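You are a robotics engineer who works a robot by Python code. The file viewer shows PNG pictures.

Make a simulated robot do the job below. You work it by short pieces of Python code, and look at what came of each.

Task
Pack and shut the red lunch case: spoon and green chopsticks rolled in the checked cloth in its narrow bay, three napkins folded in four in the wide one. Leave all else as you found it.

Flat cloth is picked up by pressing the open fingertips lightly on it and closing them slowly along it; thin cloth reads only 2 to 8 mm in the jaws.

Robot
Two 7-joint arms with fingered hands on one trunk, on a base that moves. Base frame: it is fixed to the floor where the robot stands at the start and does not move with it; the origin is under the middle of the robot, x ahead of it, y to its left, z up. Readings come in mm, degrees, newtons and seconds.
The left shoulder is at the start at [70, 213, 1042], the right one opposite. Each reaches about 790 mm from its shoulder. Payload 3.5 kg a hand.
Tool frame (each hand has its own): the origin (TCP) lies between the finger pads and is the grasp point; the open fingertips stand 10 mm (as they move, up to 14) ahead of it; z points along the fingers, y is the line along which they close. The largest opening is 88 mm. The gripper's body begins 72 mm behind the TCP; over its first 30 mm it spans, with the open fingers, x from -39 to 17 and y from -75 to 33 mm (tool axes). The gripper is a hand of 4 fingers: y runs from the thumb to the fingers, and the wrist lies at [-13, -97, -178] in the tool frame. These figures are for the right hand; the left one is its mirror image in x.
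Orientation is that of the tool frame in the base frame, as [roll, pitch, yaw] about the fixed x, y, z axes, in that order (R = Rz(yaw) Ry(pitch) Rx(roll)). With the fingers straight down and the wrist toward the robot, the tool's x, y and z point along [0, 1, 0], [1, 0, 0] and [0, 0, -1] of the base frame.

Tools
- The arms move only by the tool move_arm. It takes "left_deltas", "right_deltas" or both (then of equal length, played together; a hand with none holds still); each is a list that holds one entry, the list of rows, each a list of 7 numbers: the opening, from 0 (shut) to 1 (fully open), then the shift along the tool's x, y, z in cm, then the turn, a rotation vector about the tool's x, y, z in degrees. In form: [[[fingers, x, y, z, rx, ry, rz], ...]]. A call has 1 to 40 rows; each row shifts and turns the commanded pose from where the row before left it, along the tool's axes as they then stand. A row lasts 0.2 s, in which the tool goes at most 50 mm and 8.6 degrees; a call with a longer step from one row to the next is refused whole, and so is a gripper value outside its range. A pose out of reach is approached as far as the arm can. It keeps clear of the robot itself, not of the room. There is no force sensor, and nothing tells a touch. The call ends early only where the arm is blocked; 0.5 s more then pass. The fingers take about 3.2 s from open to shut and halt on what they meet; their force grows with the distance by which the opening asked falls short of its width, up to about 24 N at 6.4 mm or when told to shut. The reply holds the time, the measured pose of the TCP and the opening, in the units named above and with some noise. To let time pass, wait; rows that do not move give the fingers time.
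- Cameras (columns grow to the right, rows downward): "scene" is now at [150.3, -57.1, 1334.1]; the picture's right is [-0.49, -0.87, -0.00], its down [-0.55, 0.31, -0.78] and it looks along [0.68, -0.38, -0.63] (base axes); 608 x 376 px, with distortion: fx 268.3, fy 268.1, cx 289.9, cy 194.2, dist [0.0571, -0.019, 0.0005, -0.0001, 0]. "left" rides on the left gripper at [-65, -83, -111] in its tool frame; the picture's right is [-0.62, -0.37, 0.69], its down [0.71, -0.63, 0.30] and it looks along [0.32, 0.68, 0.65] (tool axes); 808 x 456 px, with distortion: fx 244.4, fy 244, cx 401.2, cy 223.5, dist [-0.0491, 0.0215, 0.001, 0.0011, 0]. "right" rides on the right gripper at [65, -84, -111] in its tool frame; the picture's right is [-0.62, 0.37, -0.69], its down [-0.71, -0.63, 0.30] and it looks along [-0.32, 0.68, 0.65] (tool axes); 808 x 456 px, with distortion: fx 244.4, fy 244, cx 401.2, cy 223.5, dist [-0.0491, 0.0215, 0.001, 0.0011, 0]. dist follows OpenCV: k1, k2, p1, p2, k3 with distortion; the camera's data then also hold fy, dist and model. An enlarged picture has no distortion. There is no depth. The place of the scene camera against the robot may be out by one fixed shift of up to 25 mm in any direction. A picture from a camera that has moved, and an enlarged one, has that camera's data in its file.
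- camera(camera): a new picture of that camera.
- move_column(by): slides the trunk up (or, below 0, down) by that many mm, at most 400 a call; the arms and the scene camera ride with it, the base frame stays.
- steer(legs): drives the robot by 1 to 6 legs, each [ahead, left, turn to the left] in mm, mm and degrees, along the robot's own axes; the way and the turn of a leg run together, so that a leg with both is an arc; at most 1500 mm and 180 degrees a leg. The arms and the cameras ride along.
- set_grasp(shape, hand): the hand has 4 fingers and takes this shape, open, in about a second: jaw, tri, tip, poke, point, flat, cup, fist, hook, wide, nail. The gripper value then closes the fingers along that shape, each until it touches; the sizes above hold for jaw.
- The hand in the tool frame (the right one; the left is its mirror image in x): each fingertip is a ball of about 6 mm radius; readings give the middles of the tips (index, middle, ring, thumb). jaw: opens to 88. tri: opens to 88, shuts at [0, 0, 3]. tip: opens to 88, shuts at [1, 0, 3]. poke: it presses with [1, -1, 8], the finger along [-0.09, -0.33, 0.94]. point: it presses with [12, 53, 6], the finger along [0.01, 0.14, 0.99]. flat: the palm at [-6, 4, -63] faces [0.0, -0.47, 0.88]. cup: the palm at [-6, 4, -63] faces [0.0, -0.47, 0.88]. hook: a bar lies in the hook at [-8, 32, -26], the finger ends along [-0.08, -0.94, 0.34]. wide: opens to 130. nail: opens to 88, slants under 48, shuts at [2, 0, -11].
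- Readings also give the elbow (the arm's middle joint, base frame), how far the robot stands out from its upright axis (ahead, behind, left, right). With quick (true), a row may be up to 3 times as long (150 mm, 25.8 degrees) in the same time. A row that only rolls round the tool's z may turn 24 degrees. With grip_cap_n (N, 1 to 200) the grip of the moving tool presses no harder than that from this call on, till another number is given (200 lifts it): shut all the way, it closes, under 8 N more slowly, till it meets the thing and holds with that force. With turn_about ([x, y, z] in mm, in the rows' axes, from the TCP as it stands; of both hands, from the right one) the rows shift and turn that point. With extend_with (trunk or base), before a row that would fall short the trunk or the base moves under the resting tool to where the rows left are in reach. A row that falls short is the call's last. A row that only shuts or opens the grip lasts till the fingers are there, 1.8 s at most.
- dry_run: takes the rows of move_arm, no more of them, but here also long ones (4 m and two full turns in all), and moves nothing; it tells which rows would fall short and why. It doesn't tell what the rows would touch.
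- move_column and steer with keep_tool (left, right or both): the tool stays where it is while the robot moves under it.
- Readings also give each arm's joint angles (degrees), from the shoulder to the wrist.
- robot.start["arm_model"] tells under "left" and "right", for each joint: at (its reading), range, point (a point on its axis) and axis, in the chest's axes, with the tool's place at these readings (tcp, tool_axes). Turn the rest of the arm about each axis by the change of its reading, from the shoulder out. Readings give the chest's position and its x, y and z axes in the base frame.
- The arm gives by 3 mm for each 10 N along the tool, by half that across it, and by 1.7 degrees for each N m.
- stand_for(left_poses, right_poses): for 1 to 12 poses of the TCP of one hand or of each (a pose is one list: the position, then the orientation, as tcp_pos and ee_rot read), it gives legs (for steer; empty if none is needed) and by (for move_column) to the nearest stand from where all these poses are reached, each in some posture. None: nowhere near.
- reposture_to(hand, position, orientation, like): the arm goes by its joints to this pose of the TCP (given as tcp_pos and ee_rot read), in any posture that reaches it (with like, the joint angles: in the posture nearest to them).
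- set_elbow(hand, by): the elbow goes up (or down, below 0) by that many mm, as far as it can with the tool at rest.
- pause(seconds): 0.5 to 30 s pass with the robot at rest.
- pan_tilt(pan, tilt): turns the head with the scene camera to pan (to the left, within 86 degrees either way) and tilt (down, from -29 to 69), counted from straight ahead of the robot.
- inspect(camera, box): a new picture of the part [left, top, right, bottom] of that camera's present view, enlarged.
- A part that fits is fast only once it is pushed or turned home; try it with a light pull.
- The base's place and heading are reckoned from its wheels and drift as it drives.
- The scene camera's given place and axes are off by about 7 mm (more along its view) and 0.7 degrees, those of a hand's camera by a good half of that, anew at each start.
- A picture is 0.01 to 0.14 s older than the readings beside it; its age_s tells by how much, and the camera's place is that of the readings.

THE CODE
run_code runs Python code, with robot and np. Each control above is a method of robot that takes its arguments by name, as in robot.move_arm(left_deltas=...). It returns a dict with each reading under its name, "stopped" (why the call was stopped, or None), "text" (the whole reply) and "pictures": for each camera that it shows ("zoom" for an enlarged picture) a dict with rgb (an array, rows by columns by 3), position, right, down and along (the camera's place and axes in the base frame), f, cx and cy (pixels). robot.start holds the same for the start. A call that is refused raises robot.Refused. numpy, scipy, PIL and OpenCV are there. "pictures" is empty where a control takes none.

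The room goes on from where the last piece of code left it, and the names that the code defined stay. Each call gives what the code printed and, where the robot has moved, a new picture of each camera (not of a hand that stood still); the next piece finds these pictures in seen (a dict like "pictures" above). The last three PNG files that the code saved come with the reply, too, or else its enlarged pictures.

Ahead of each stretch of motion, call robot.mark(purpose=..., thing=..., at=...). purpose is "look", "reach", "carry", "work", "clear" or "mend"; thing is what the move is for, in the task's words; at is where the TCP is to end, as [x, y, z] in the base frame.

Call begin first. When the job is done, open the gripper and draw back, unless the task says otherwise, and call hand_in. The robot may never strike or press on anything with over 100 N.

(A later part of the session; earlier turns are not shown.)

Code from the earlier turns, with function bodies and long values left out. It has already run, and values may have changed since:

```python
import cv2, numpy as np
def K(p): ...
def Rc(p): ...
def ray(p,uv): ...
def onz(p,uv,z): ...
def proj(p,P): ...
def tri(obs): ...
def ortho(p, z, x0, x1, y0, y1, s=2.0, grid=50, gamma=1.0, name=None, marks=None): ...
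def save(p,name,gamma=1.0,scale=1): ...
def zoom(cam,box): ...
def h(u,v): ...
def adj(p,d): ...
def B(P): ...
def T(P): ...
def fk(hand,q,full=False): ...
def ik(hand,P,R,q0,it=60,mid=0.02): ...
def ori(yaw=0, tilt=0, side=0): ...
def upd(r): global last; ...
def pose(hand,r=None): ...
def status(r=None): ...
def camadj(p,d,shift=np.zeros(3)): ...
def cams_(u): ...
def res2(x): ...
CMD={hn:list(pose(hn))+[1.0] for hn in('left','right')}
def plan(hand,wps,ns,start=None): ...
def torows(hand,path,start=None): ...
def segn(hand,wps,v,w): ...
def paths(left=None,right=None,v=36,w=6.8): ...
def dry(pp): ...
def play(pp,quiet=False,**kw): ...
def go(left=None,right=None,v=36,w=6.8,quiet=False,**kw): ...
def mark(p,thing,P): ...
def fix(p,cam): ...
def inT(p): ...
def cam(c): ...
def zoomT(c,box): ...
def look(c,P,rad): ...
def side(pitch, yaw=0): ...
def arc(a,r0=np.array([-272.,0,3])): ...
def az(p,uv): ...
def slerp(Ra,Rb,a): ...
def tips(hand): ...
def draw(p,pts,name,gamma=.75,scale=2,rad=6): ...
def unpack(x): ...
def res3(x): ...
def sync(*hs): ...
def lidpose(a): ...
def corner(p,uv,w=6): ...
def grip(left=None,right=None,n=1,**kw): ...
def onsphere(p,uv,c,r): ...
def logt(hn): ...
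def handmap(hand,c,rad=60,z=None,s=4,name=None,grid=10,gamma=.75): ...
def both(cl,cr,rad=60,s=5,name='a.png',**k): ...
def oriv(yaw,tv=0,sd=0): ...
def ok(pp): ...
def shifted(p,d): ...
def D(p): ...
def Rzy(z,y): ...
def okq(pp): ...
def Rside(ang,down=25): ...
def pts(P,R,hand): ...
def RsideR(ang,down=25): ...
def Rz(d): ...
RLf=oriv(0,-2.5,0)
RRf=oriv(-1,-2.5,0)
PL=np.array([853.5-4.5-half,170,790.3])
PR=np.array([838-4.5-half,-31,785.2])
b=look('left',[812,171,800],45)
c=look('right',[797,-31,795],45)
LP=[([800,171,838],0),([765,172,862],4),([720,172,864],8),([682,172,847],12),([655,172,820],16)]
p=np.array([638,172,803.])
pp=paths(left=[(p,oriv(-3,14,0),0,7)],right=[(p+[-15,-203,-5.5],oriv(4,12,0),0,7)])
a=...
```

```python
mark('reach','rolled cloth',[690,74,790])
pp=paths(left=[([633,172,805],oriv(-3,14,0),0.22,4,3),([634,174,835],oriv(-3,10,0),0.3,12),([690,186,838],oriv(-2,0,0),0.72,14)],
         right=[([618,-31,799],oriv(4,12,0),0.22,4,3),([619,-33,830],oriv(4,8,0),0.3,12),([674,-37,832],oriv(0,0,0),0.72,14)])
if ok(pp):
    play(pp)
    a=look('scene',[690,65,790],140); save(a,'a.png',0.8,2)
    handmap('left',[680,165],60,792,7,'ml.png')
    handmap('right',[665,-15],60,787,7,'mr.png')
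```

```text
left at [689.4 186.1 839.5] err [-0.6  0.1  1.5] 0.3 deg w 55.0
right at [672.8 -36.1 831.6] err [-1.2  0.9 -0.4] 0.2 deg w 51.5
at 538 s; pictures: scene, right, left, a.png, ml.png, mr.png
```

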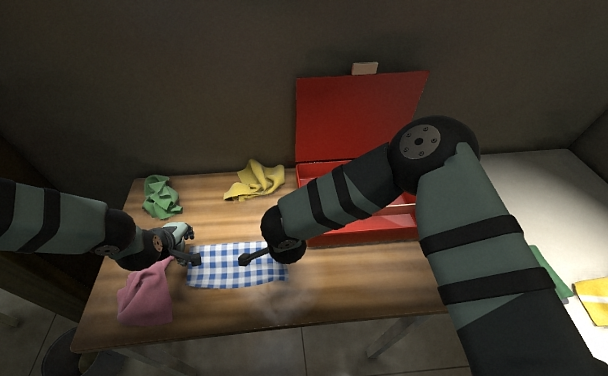

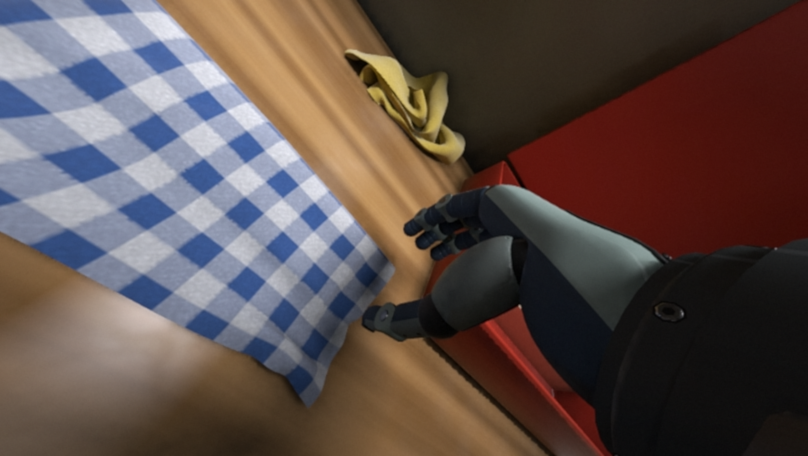

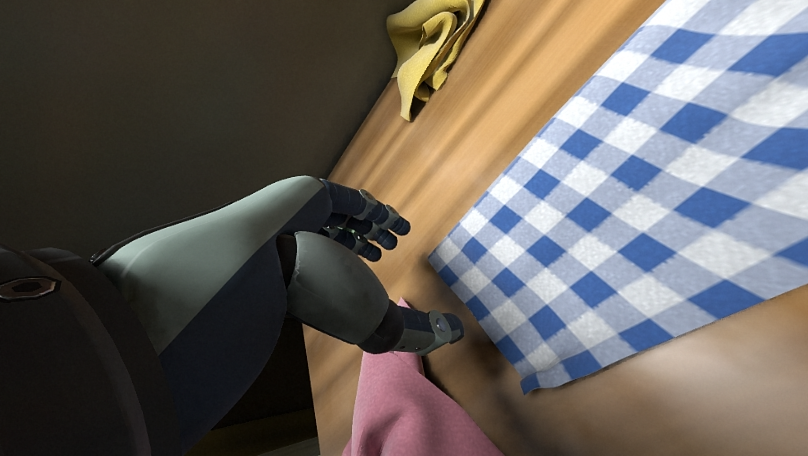

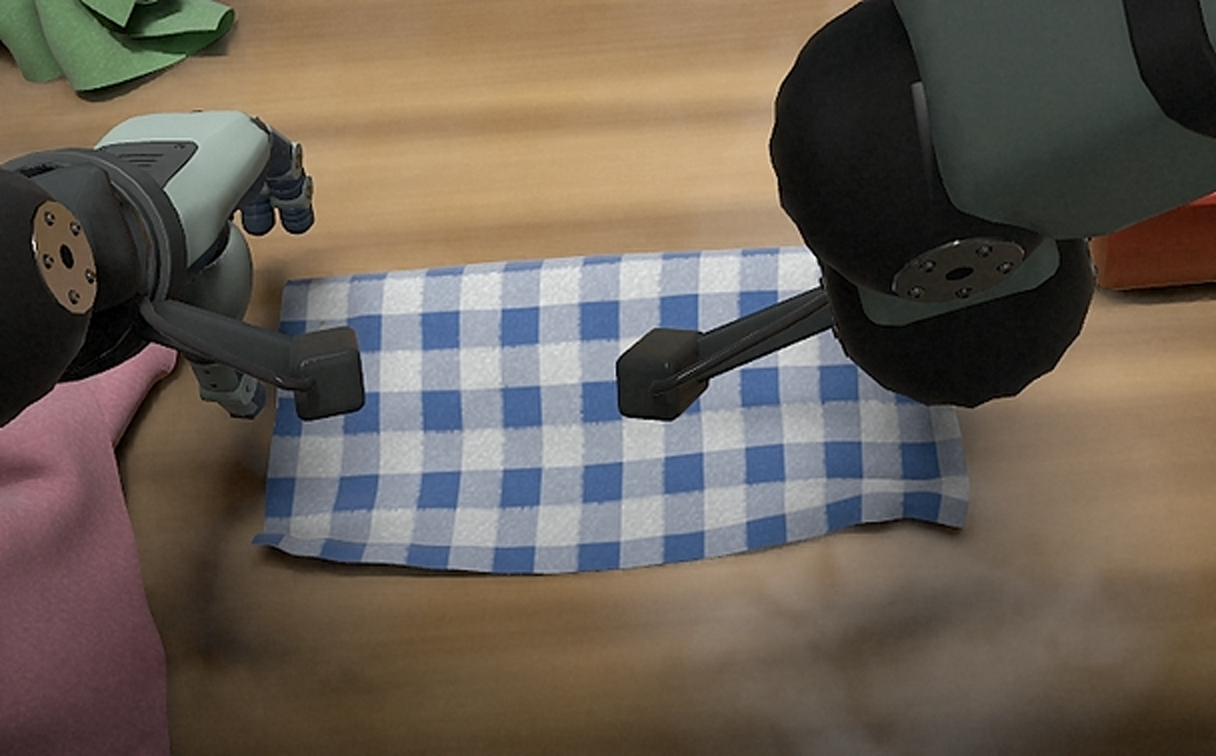

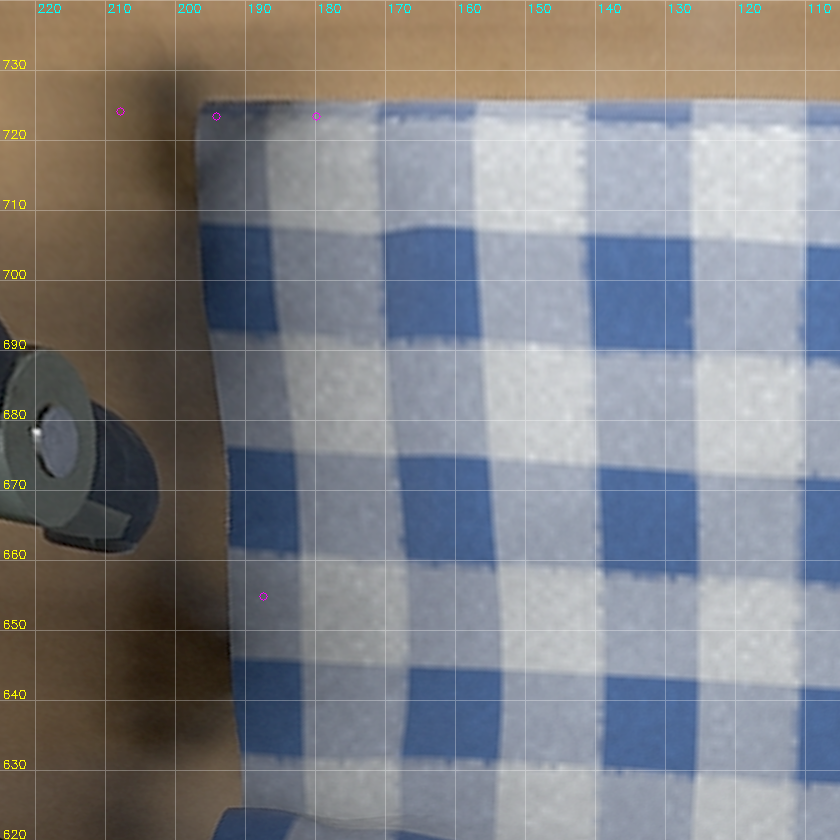

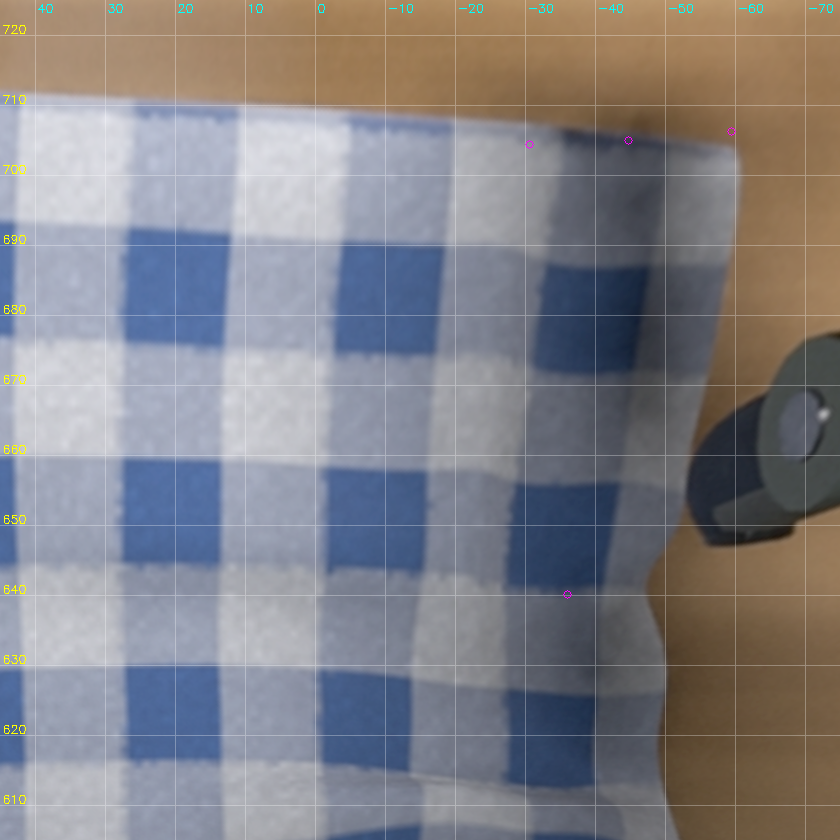

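```python
RLe=oriv(-1,0,0); RRe=oriv(-1,0,0)
PL=np.array([696,181,792.5]); PR=np.array([678.5,-37,787.0])
go(left=[(PL+[0,0,22],RLe,0.68,12),(PL,RLe,0.68,6)],right=[(PR+[0,0,22],RRe,0.68,12),(PR,RRe,0.68,6)])
b=look('left',PL+[0,-15,0],50); save(b,'b0.png',0.7,1.5)
go(left=[(PL+[-5,0,0],RLe,0.33,5,7)],right=[(PR+[-5,0,0],RRe,0.33,5,7)],grip_cap_n=6)
b=look('left',PL+[0,-15,0],50); save(b,'b.png',0.7,1.5); c=look('right',PR+[0,15,0],50); save(c,'c.png',0.7,1.5)
```

```text
left at [694.9 181.5 793.1] err [-1.1  0.5  0.6] 0.2 deg w 60.5
right at [677.6 -36.1 786.9] err [-0.9  0.9 -0.1] 0.4 deg w 60.8
left at [690.4 180.9 793. ] err [-0.6 -0.1  0.5] 0.2 deg w 25.4
right at [673.1 -36.6 786.3] err [-0.4  0.4 -0.7] 0.3 deg w 25.4
at 546 s; pictures: scene, right, left, b0.png, b.png, c.png
```

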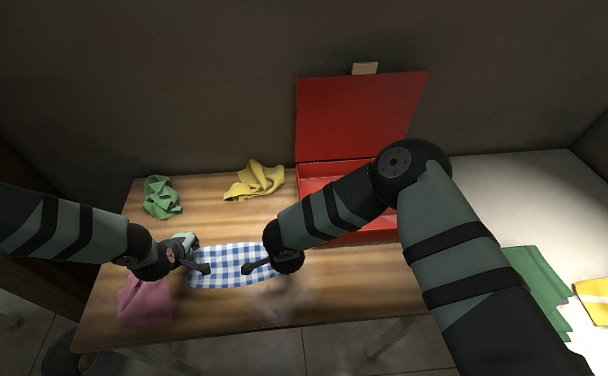

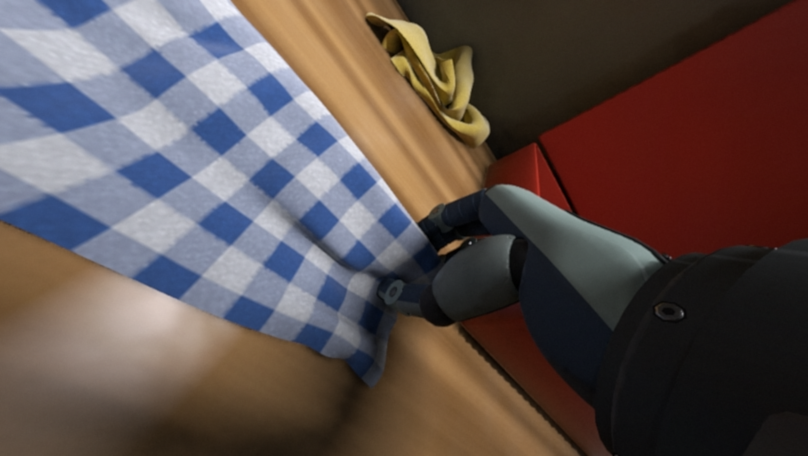

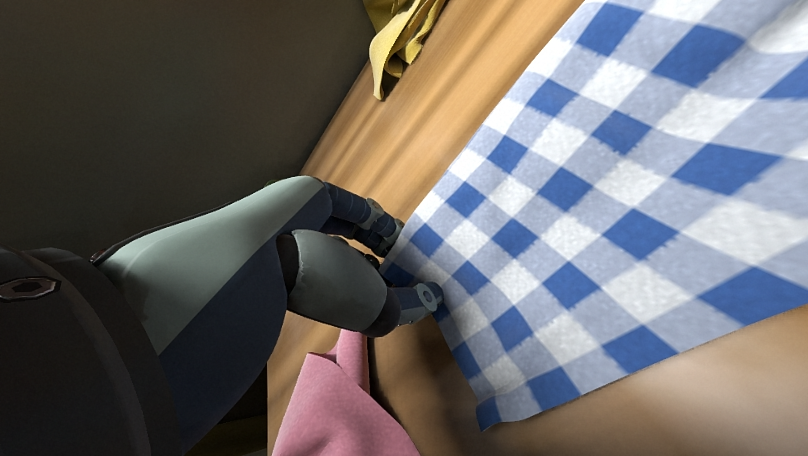

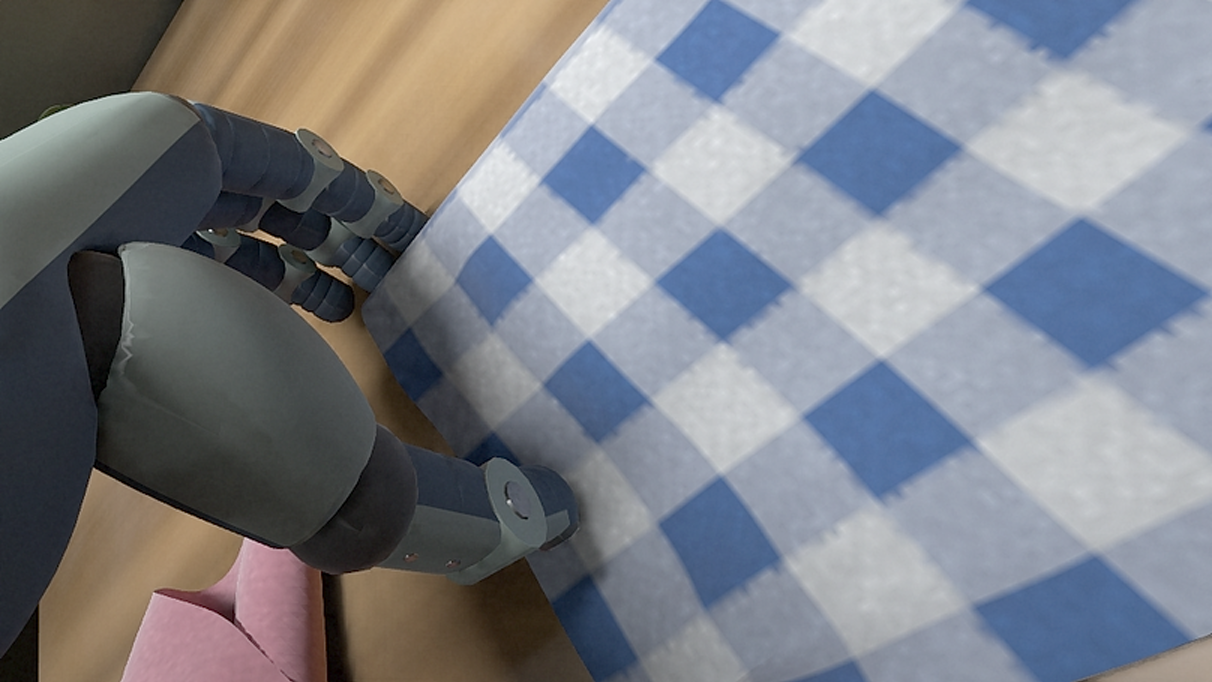

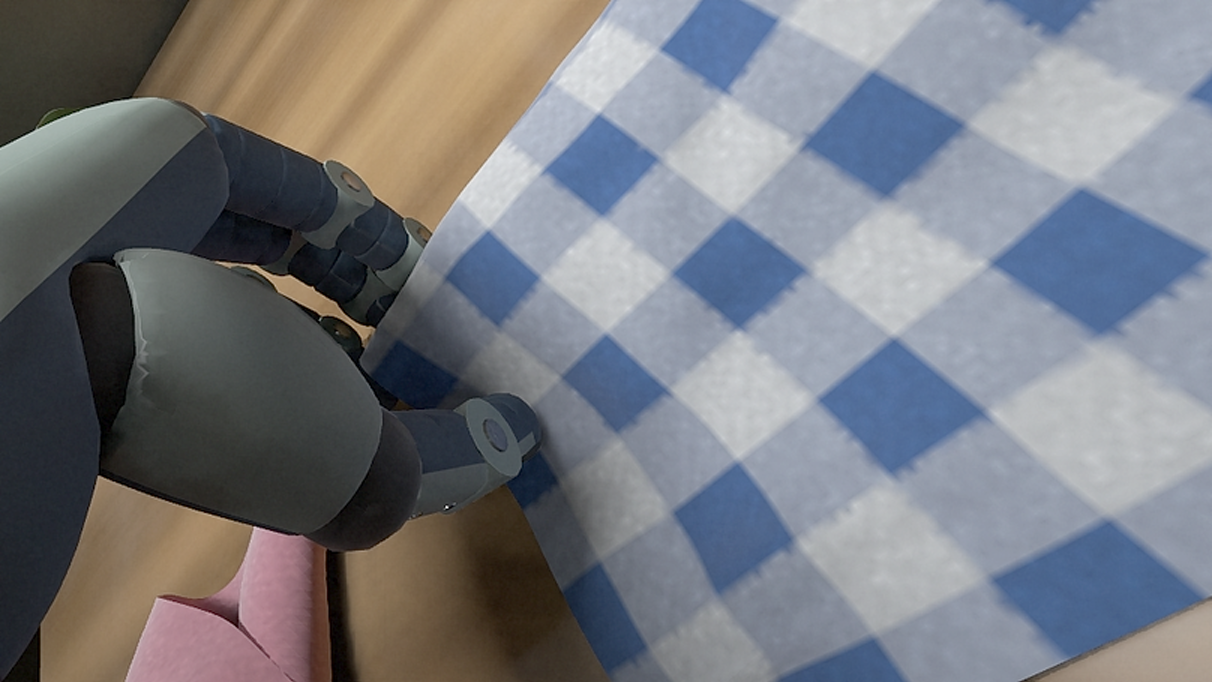

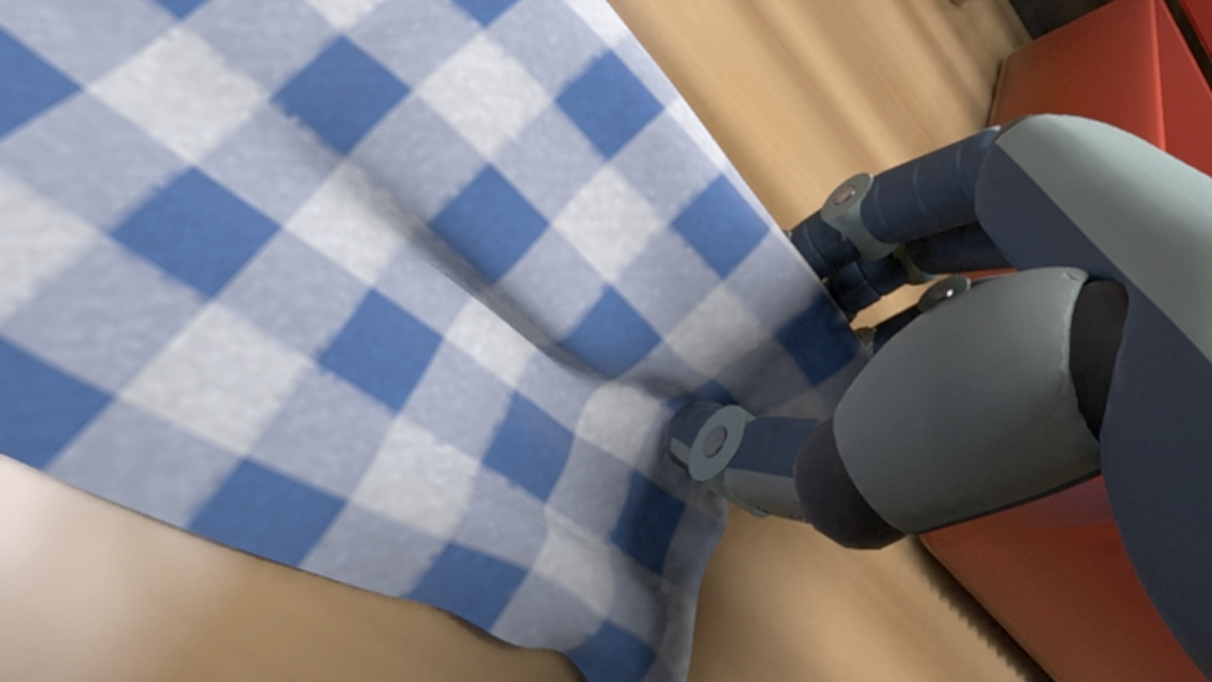

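```python
status()
print(CMD)
p=cam('scene'); save(p,'s.png',1.0,2)
p=cam('left'); save(p,'l.png',1.0,1.5)
p=cam('right'); save(p,'r.png',1.0,1.5)
```

```text
left [690.4 180.9 793. ] z [0.0, 0.0, -1.0] y [1.0, -0.02, 0.0] w 25.4 jaw q [111.0, 23.0, 23.0, 112.0, 20.0, 36.0, -16.0] elb [ 537.  308. 1237.]
right [673.1 -36.6 786.3] z [0.0, 0.0, -1.0] y [1.0, -0.01, -0.0] w 25.4 jaw q [100.0, 0.0, 46.0, 102.0, 51.0, 35.0, 10.0] elb [ 556. -202. 1192.]
t 543.5 stopped None chest [ 199.3   -3.5 1162.1] base [187.0, -52.8, -15.2]
{'left': [array([691. , 181. , 792.5]), array([[ 0.,  1.,  0.],
       [ 1., -0.,  0.],
       [ 0.,  0., -1.]]), 0.33], 'right': [array([673.5, -37. , 787. ]), array([[ 0.,  1.,  0.],
       [ 1., -0.,  0.],
       [ 0.,  0., -1.]]), 0.33]}
at 551 s; pictures: s.png, l.png, r.png
```

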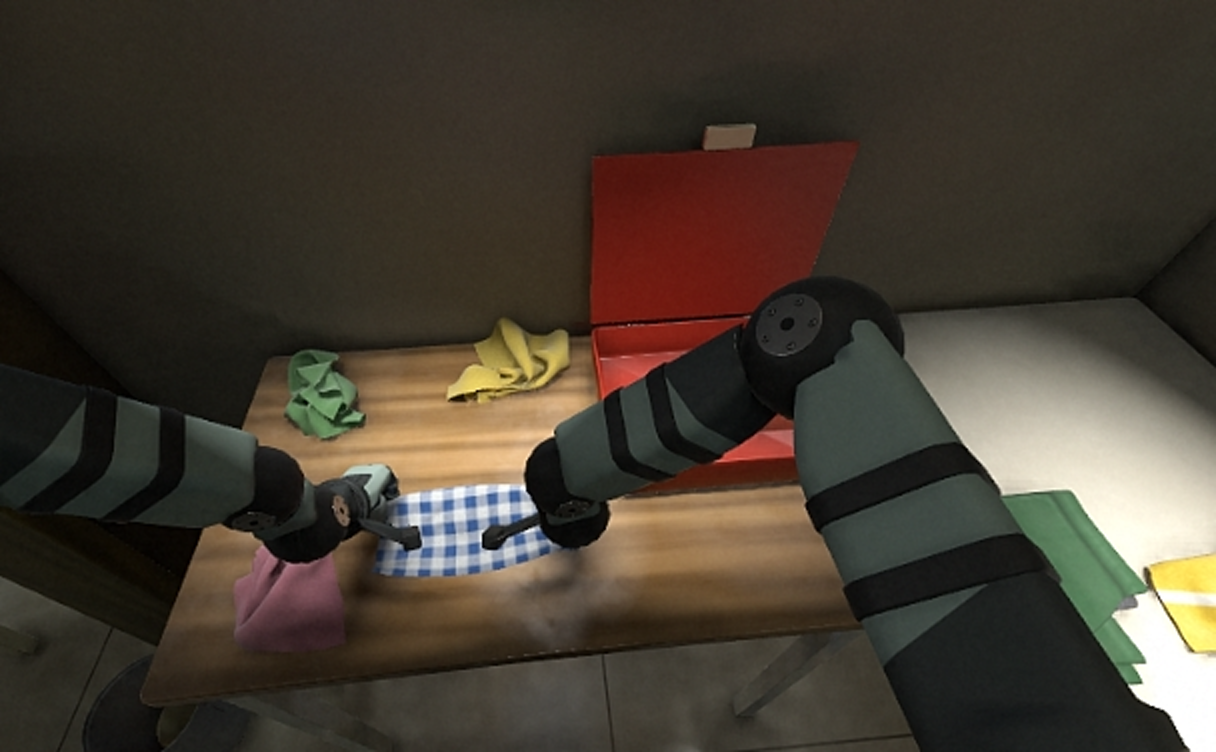

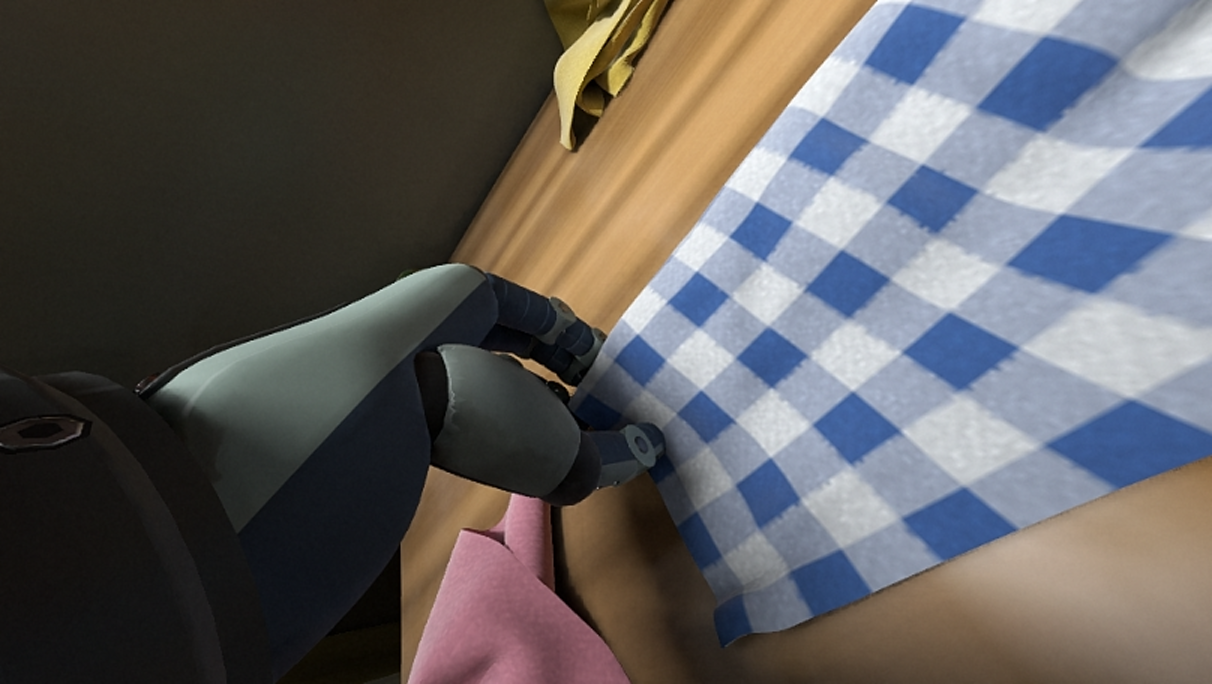

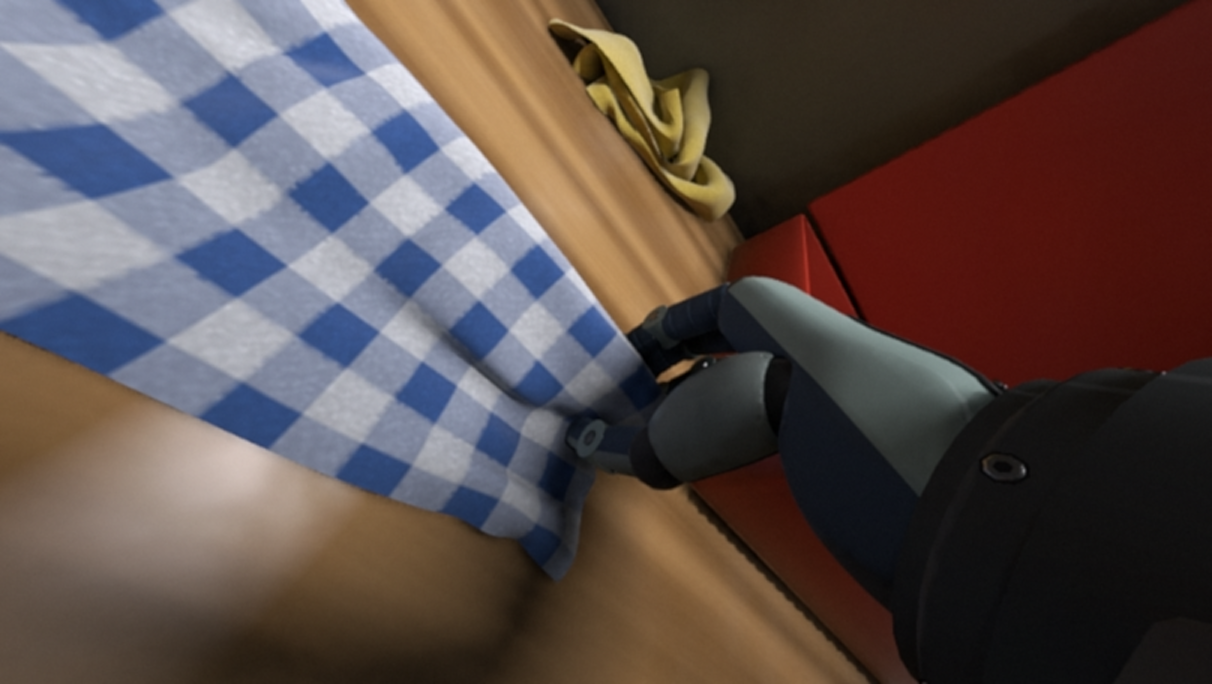

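```python
mark('reach','checked cloth roll',[686,181,792.5])
go(left=[([686,181,792.5],RLe,0.0,36,7),(None,None,0.0,36,2)],right=[([669,-37,787],RRe,0.0,36,7),(None,None,0.0,36,2)],grip_cap_n=6)
status()
p=look('left',[680,165,790],60); save(p,'l.png',0.8)
p=look('right',[665,-25,785],60); save(p,'r.png',0.8)
p=look('scene',[670,70,790],150); save(p,'s.png',0.8)
```

```text
left at [685.3 181.1 793.4] err [-0.7  0.1  0.9] 0.2 deg w 9.0
right at [668.1 -36.5 786.5] err [-0.9  0.5 -0.5] 0.3 deg w 10.1
left [685.3 181.1 793.4] z [0.0, 0.0, -1.0] y [1.0, -0.02, 0.0] w 9.0 jaw q [111.0, 23.0, 23.0, 114.0, 20.0, 37.0, -16.0] elb [ 536.  309. 1237.]
right [668.1 -36.5 786.5] z [0.0, 0.0, -1.0] y [1.0, -0.01, -0.0] w 10.1 jaw q [100.0, 0.0, 46.0, 102.0, 52.0, 36.0, 11.0] elb [ 556. -202. 1193.]
t 554.9 stopped None chest [ 199.1   -3.5 1162.2] base [187.0, -52.8, -15.2]
at 555 s; pictures: scene, right, left, l.png, r.png, s.png
```

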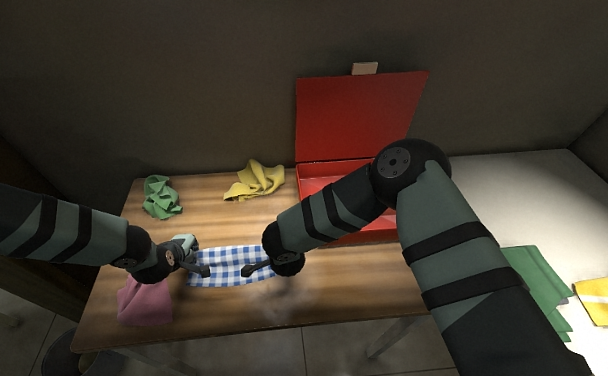

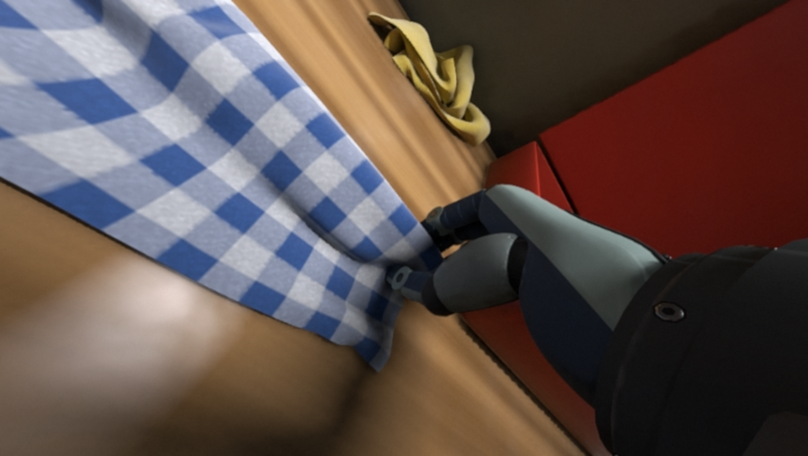

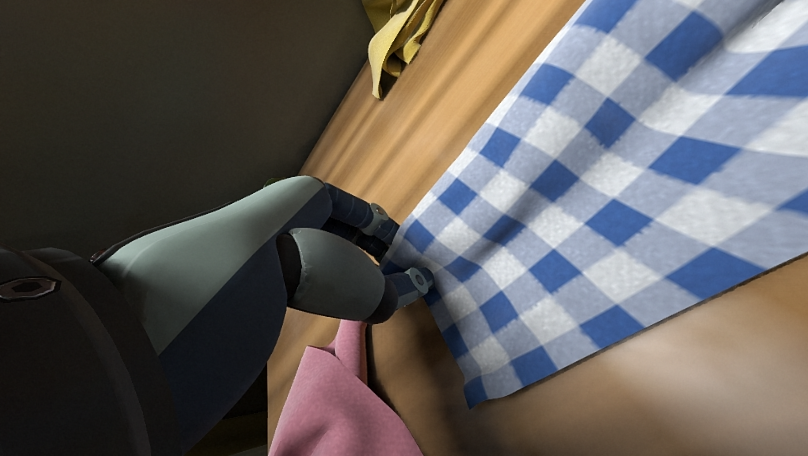

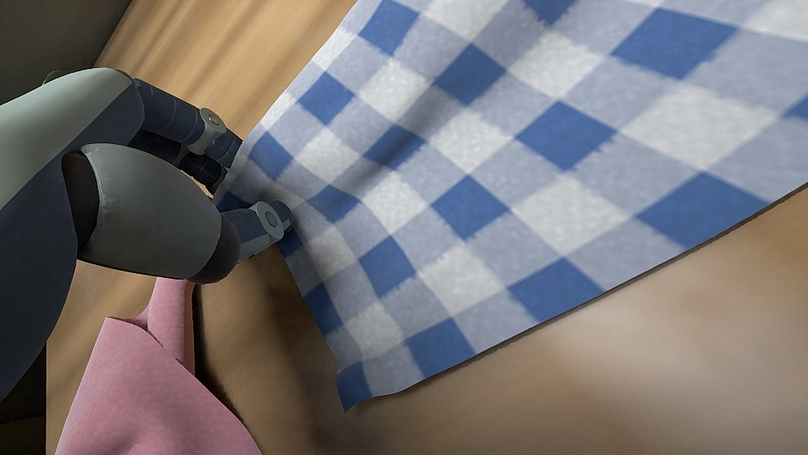

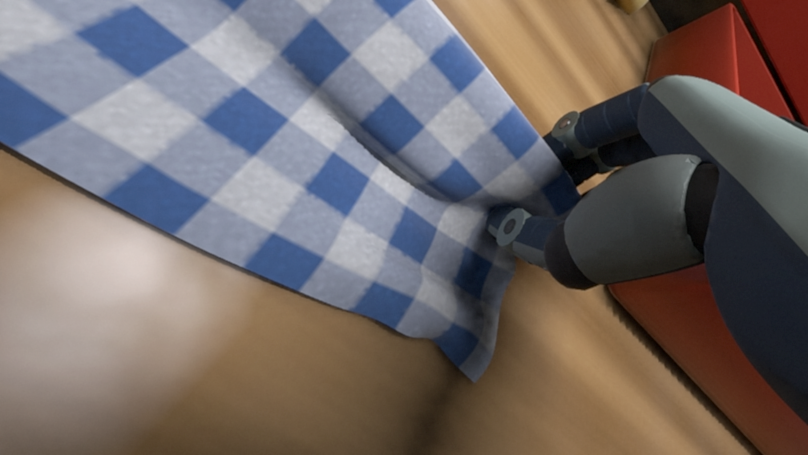

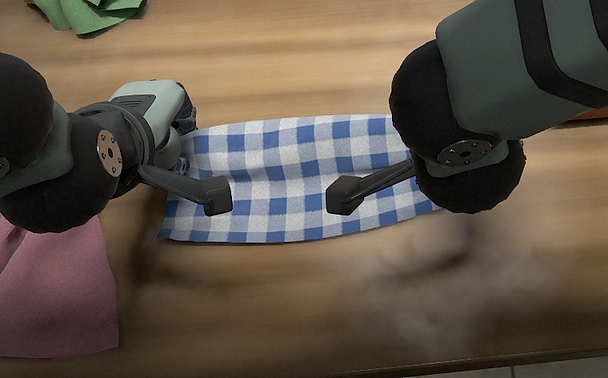

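```python
mark('carry','checked cloth roll with spoon and chopsticks',[686,180,827])
go(left=[([686,180,827.5],RLe,0.0,9)],right=[([669,-36,822],RRe,0.0,9)],grip_cap_n=7)
status()
p=cam('left'); save(p,'l.png',0.8,1.5)
p=cam('right'); save(p,'r.png',0.8,1.5)
p=look('scene',[670,70,800],150); save(p,'s.png',0.8,2)
```

```text
left at [685.  179.7 828.1] err [-1.  -0.3  0.6] 0.2 deg w 7.8
right at [668.1 -34.8 821.3] err [-0.9  1.2 -0.7] 0.4 deg w 7.0
left [685.  179.7 828.1] z [0.0, -0.0, -1.0] y [1.0, -0.02, 0.0] w 7.8 jaw q [117.0, 24.0, 24.0, 118.0, 24.0, 35.0, -14.0] elb [ 527.  312. 1266.]
right [668.1 -34.8 821.3] z [0.0, -0.0, -1.0] y [1.0, -0.01, 0.0] w 7.0 jaw q [104.0, 2.0, 50.0, 106.0, 56.0, 33.0, 13.0] elb [ 554. -208. 1217.]
t 556.5 stopped None chest [ 199.3   -3.5 1163.2] base [187.0, -52.8, -15.2]
at 557 s; pictures: scene, right, left, l.png, r.png, s.png
```

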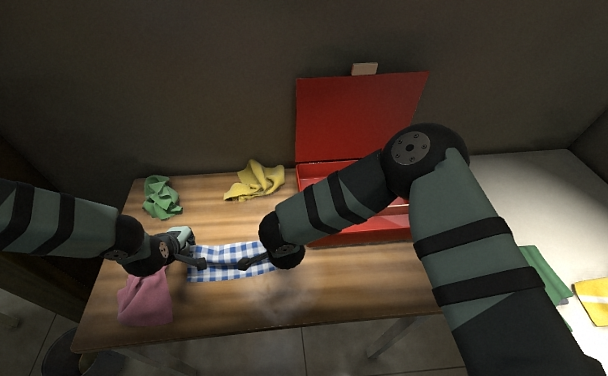

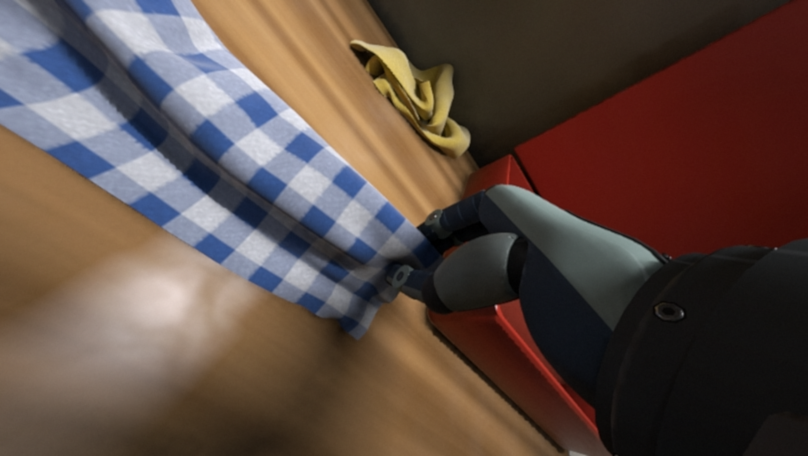

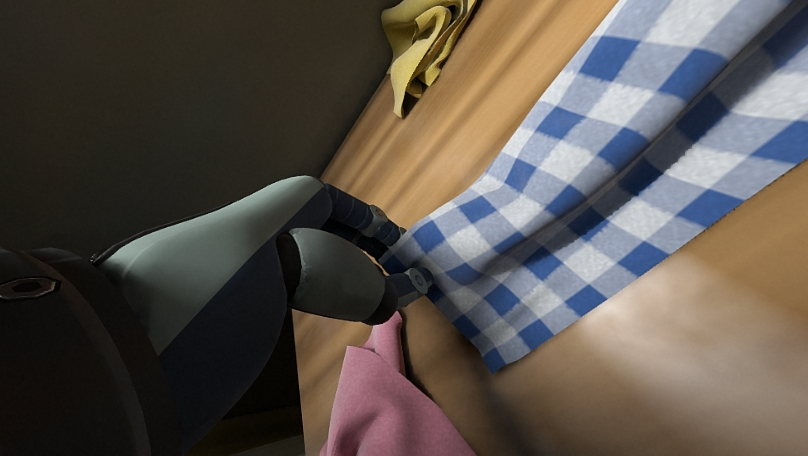

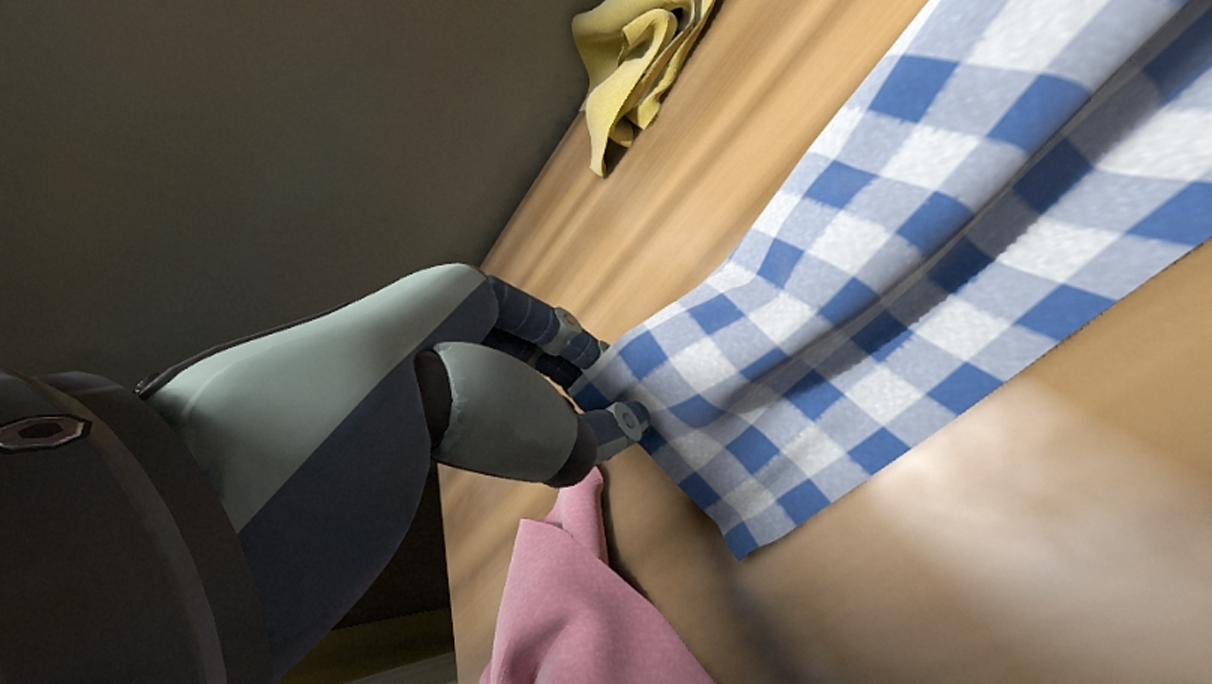

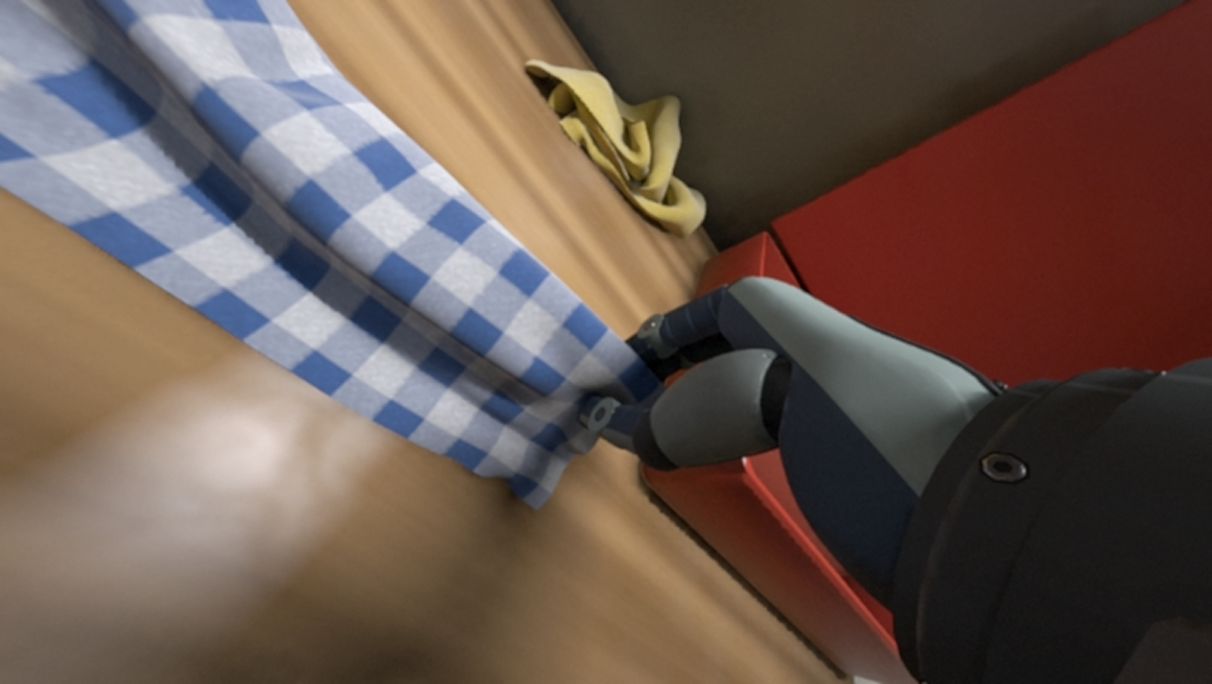

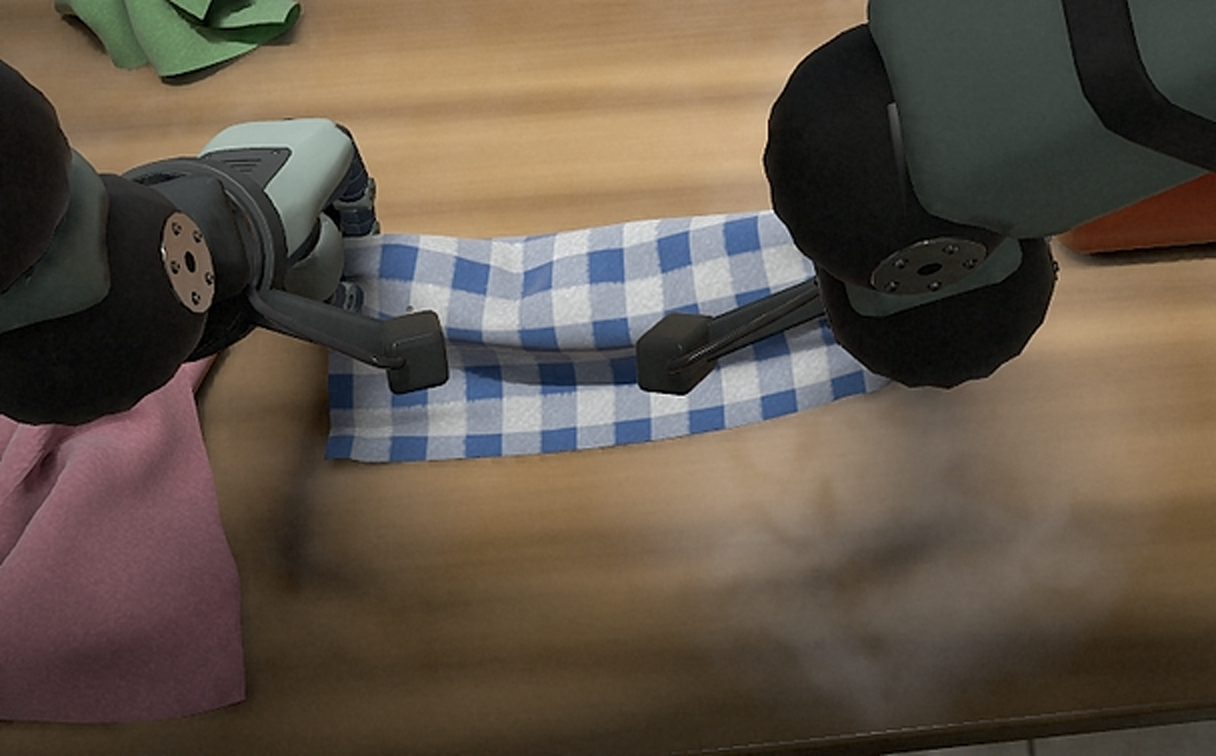

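```python
p=look('scene',[680,140,810],45); save(p,'s.png',0.8,2)
p=look('left',[675,135,805],45); save(p,'l.png',0.8,1.5)
p=look('right',[660,20,800],55); save(p,'r.png',0.8,1.5)
```

```text
at 557 s; pictures: s.png, l.png, r.png
```

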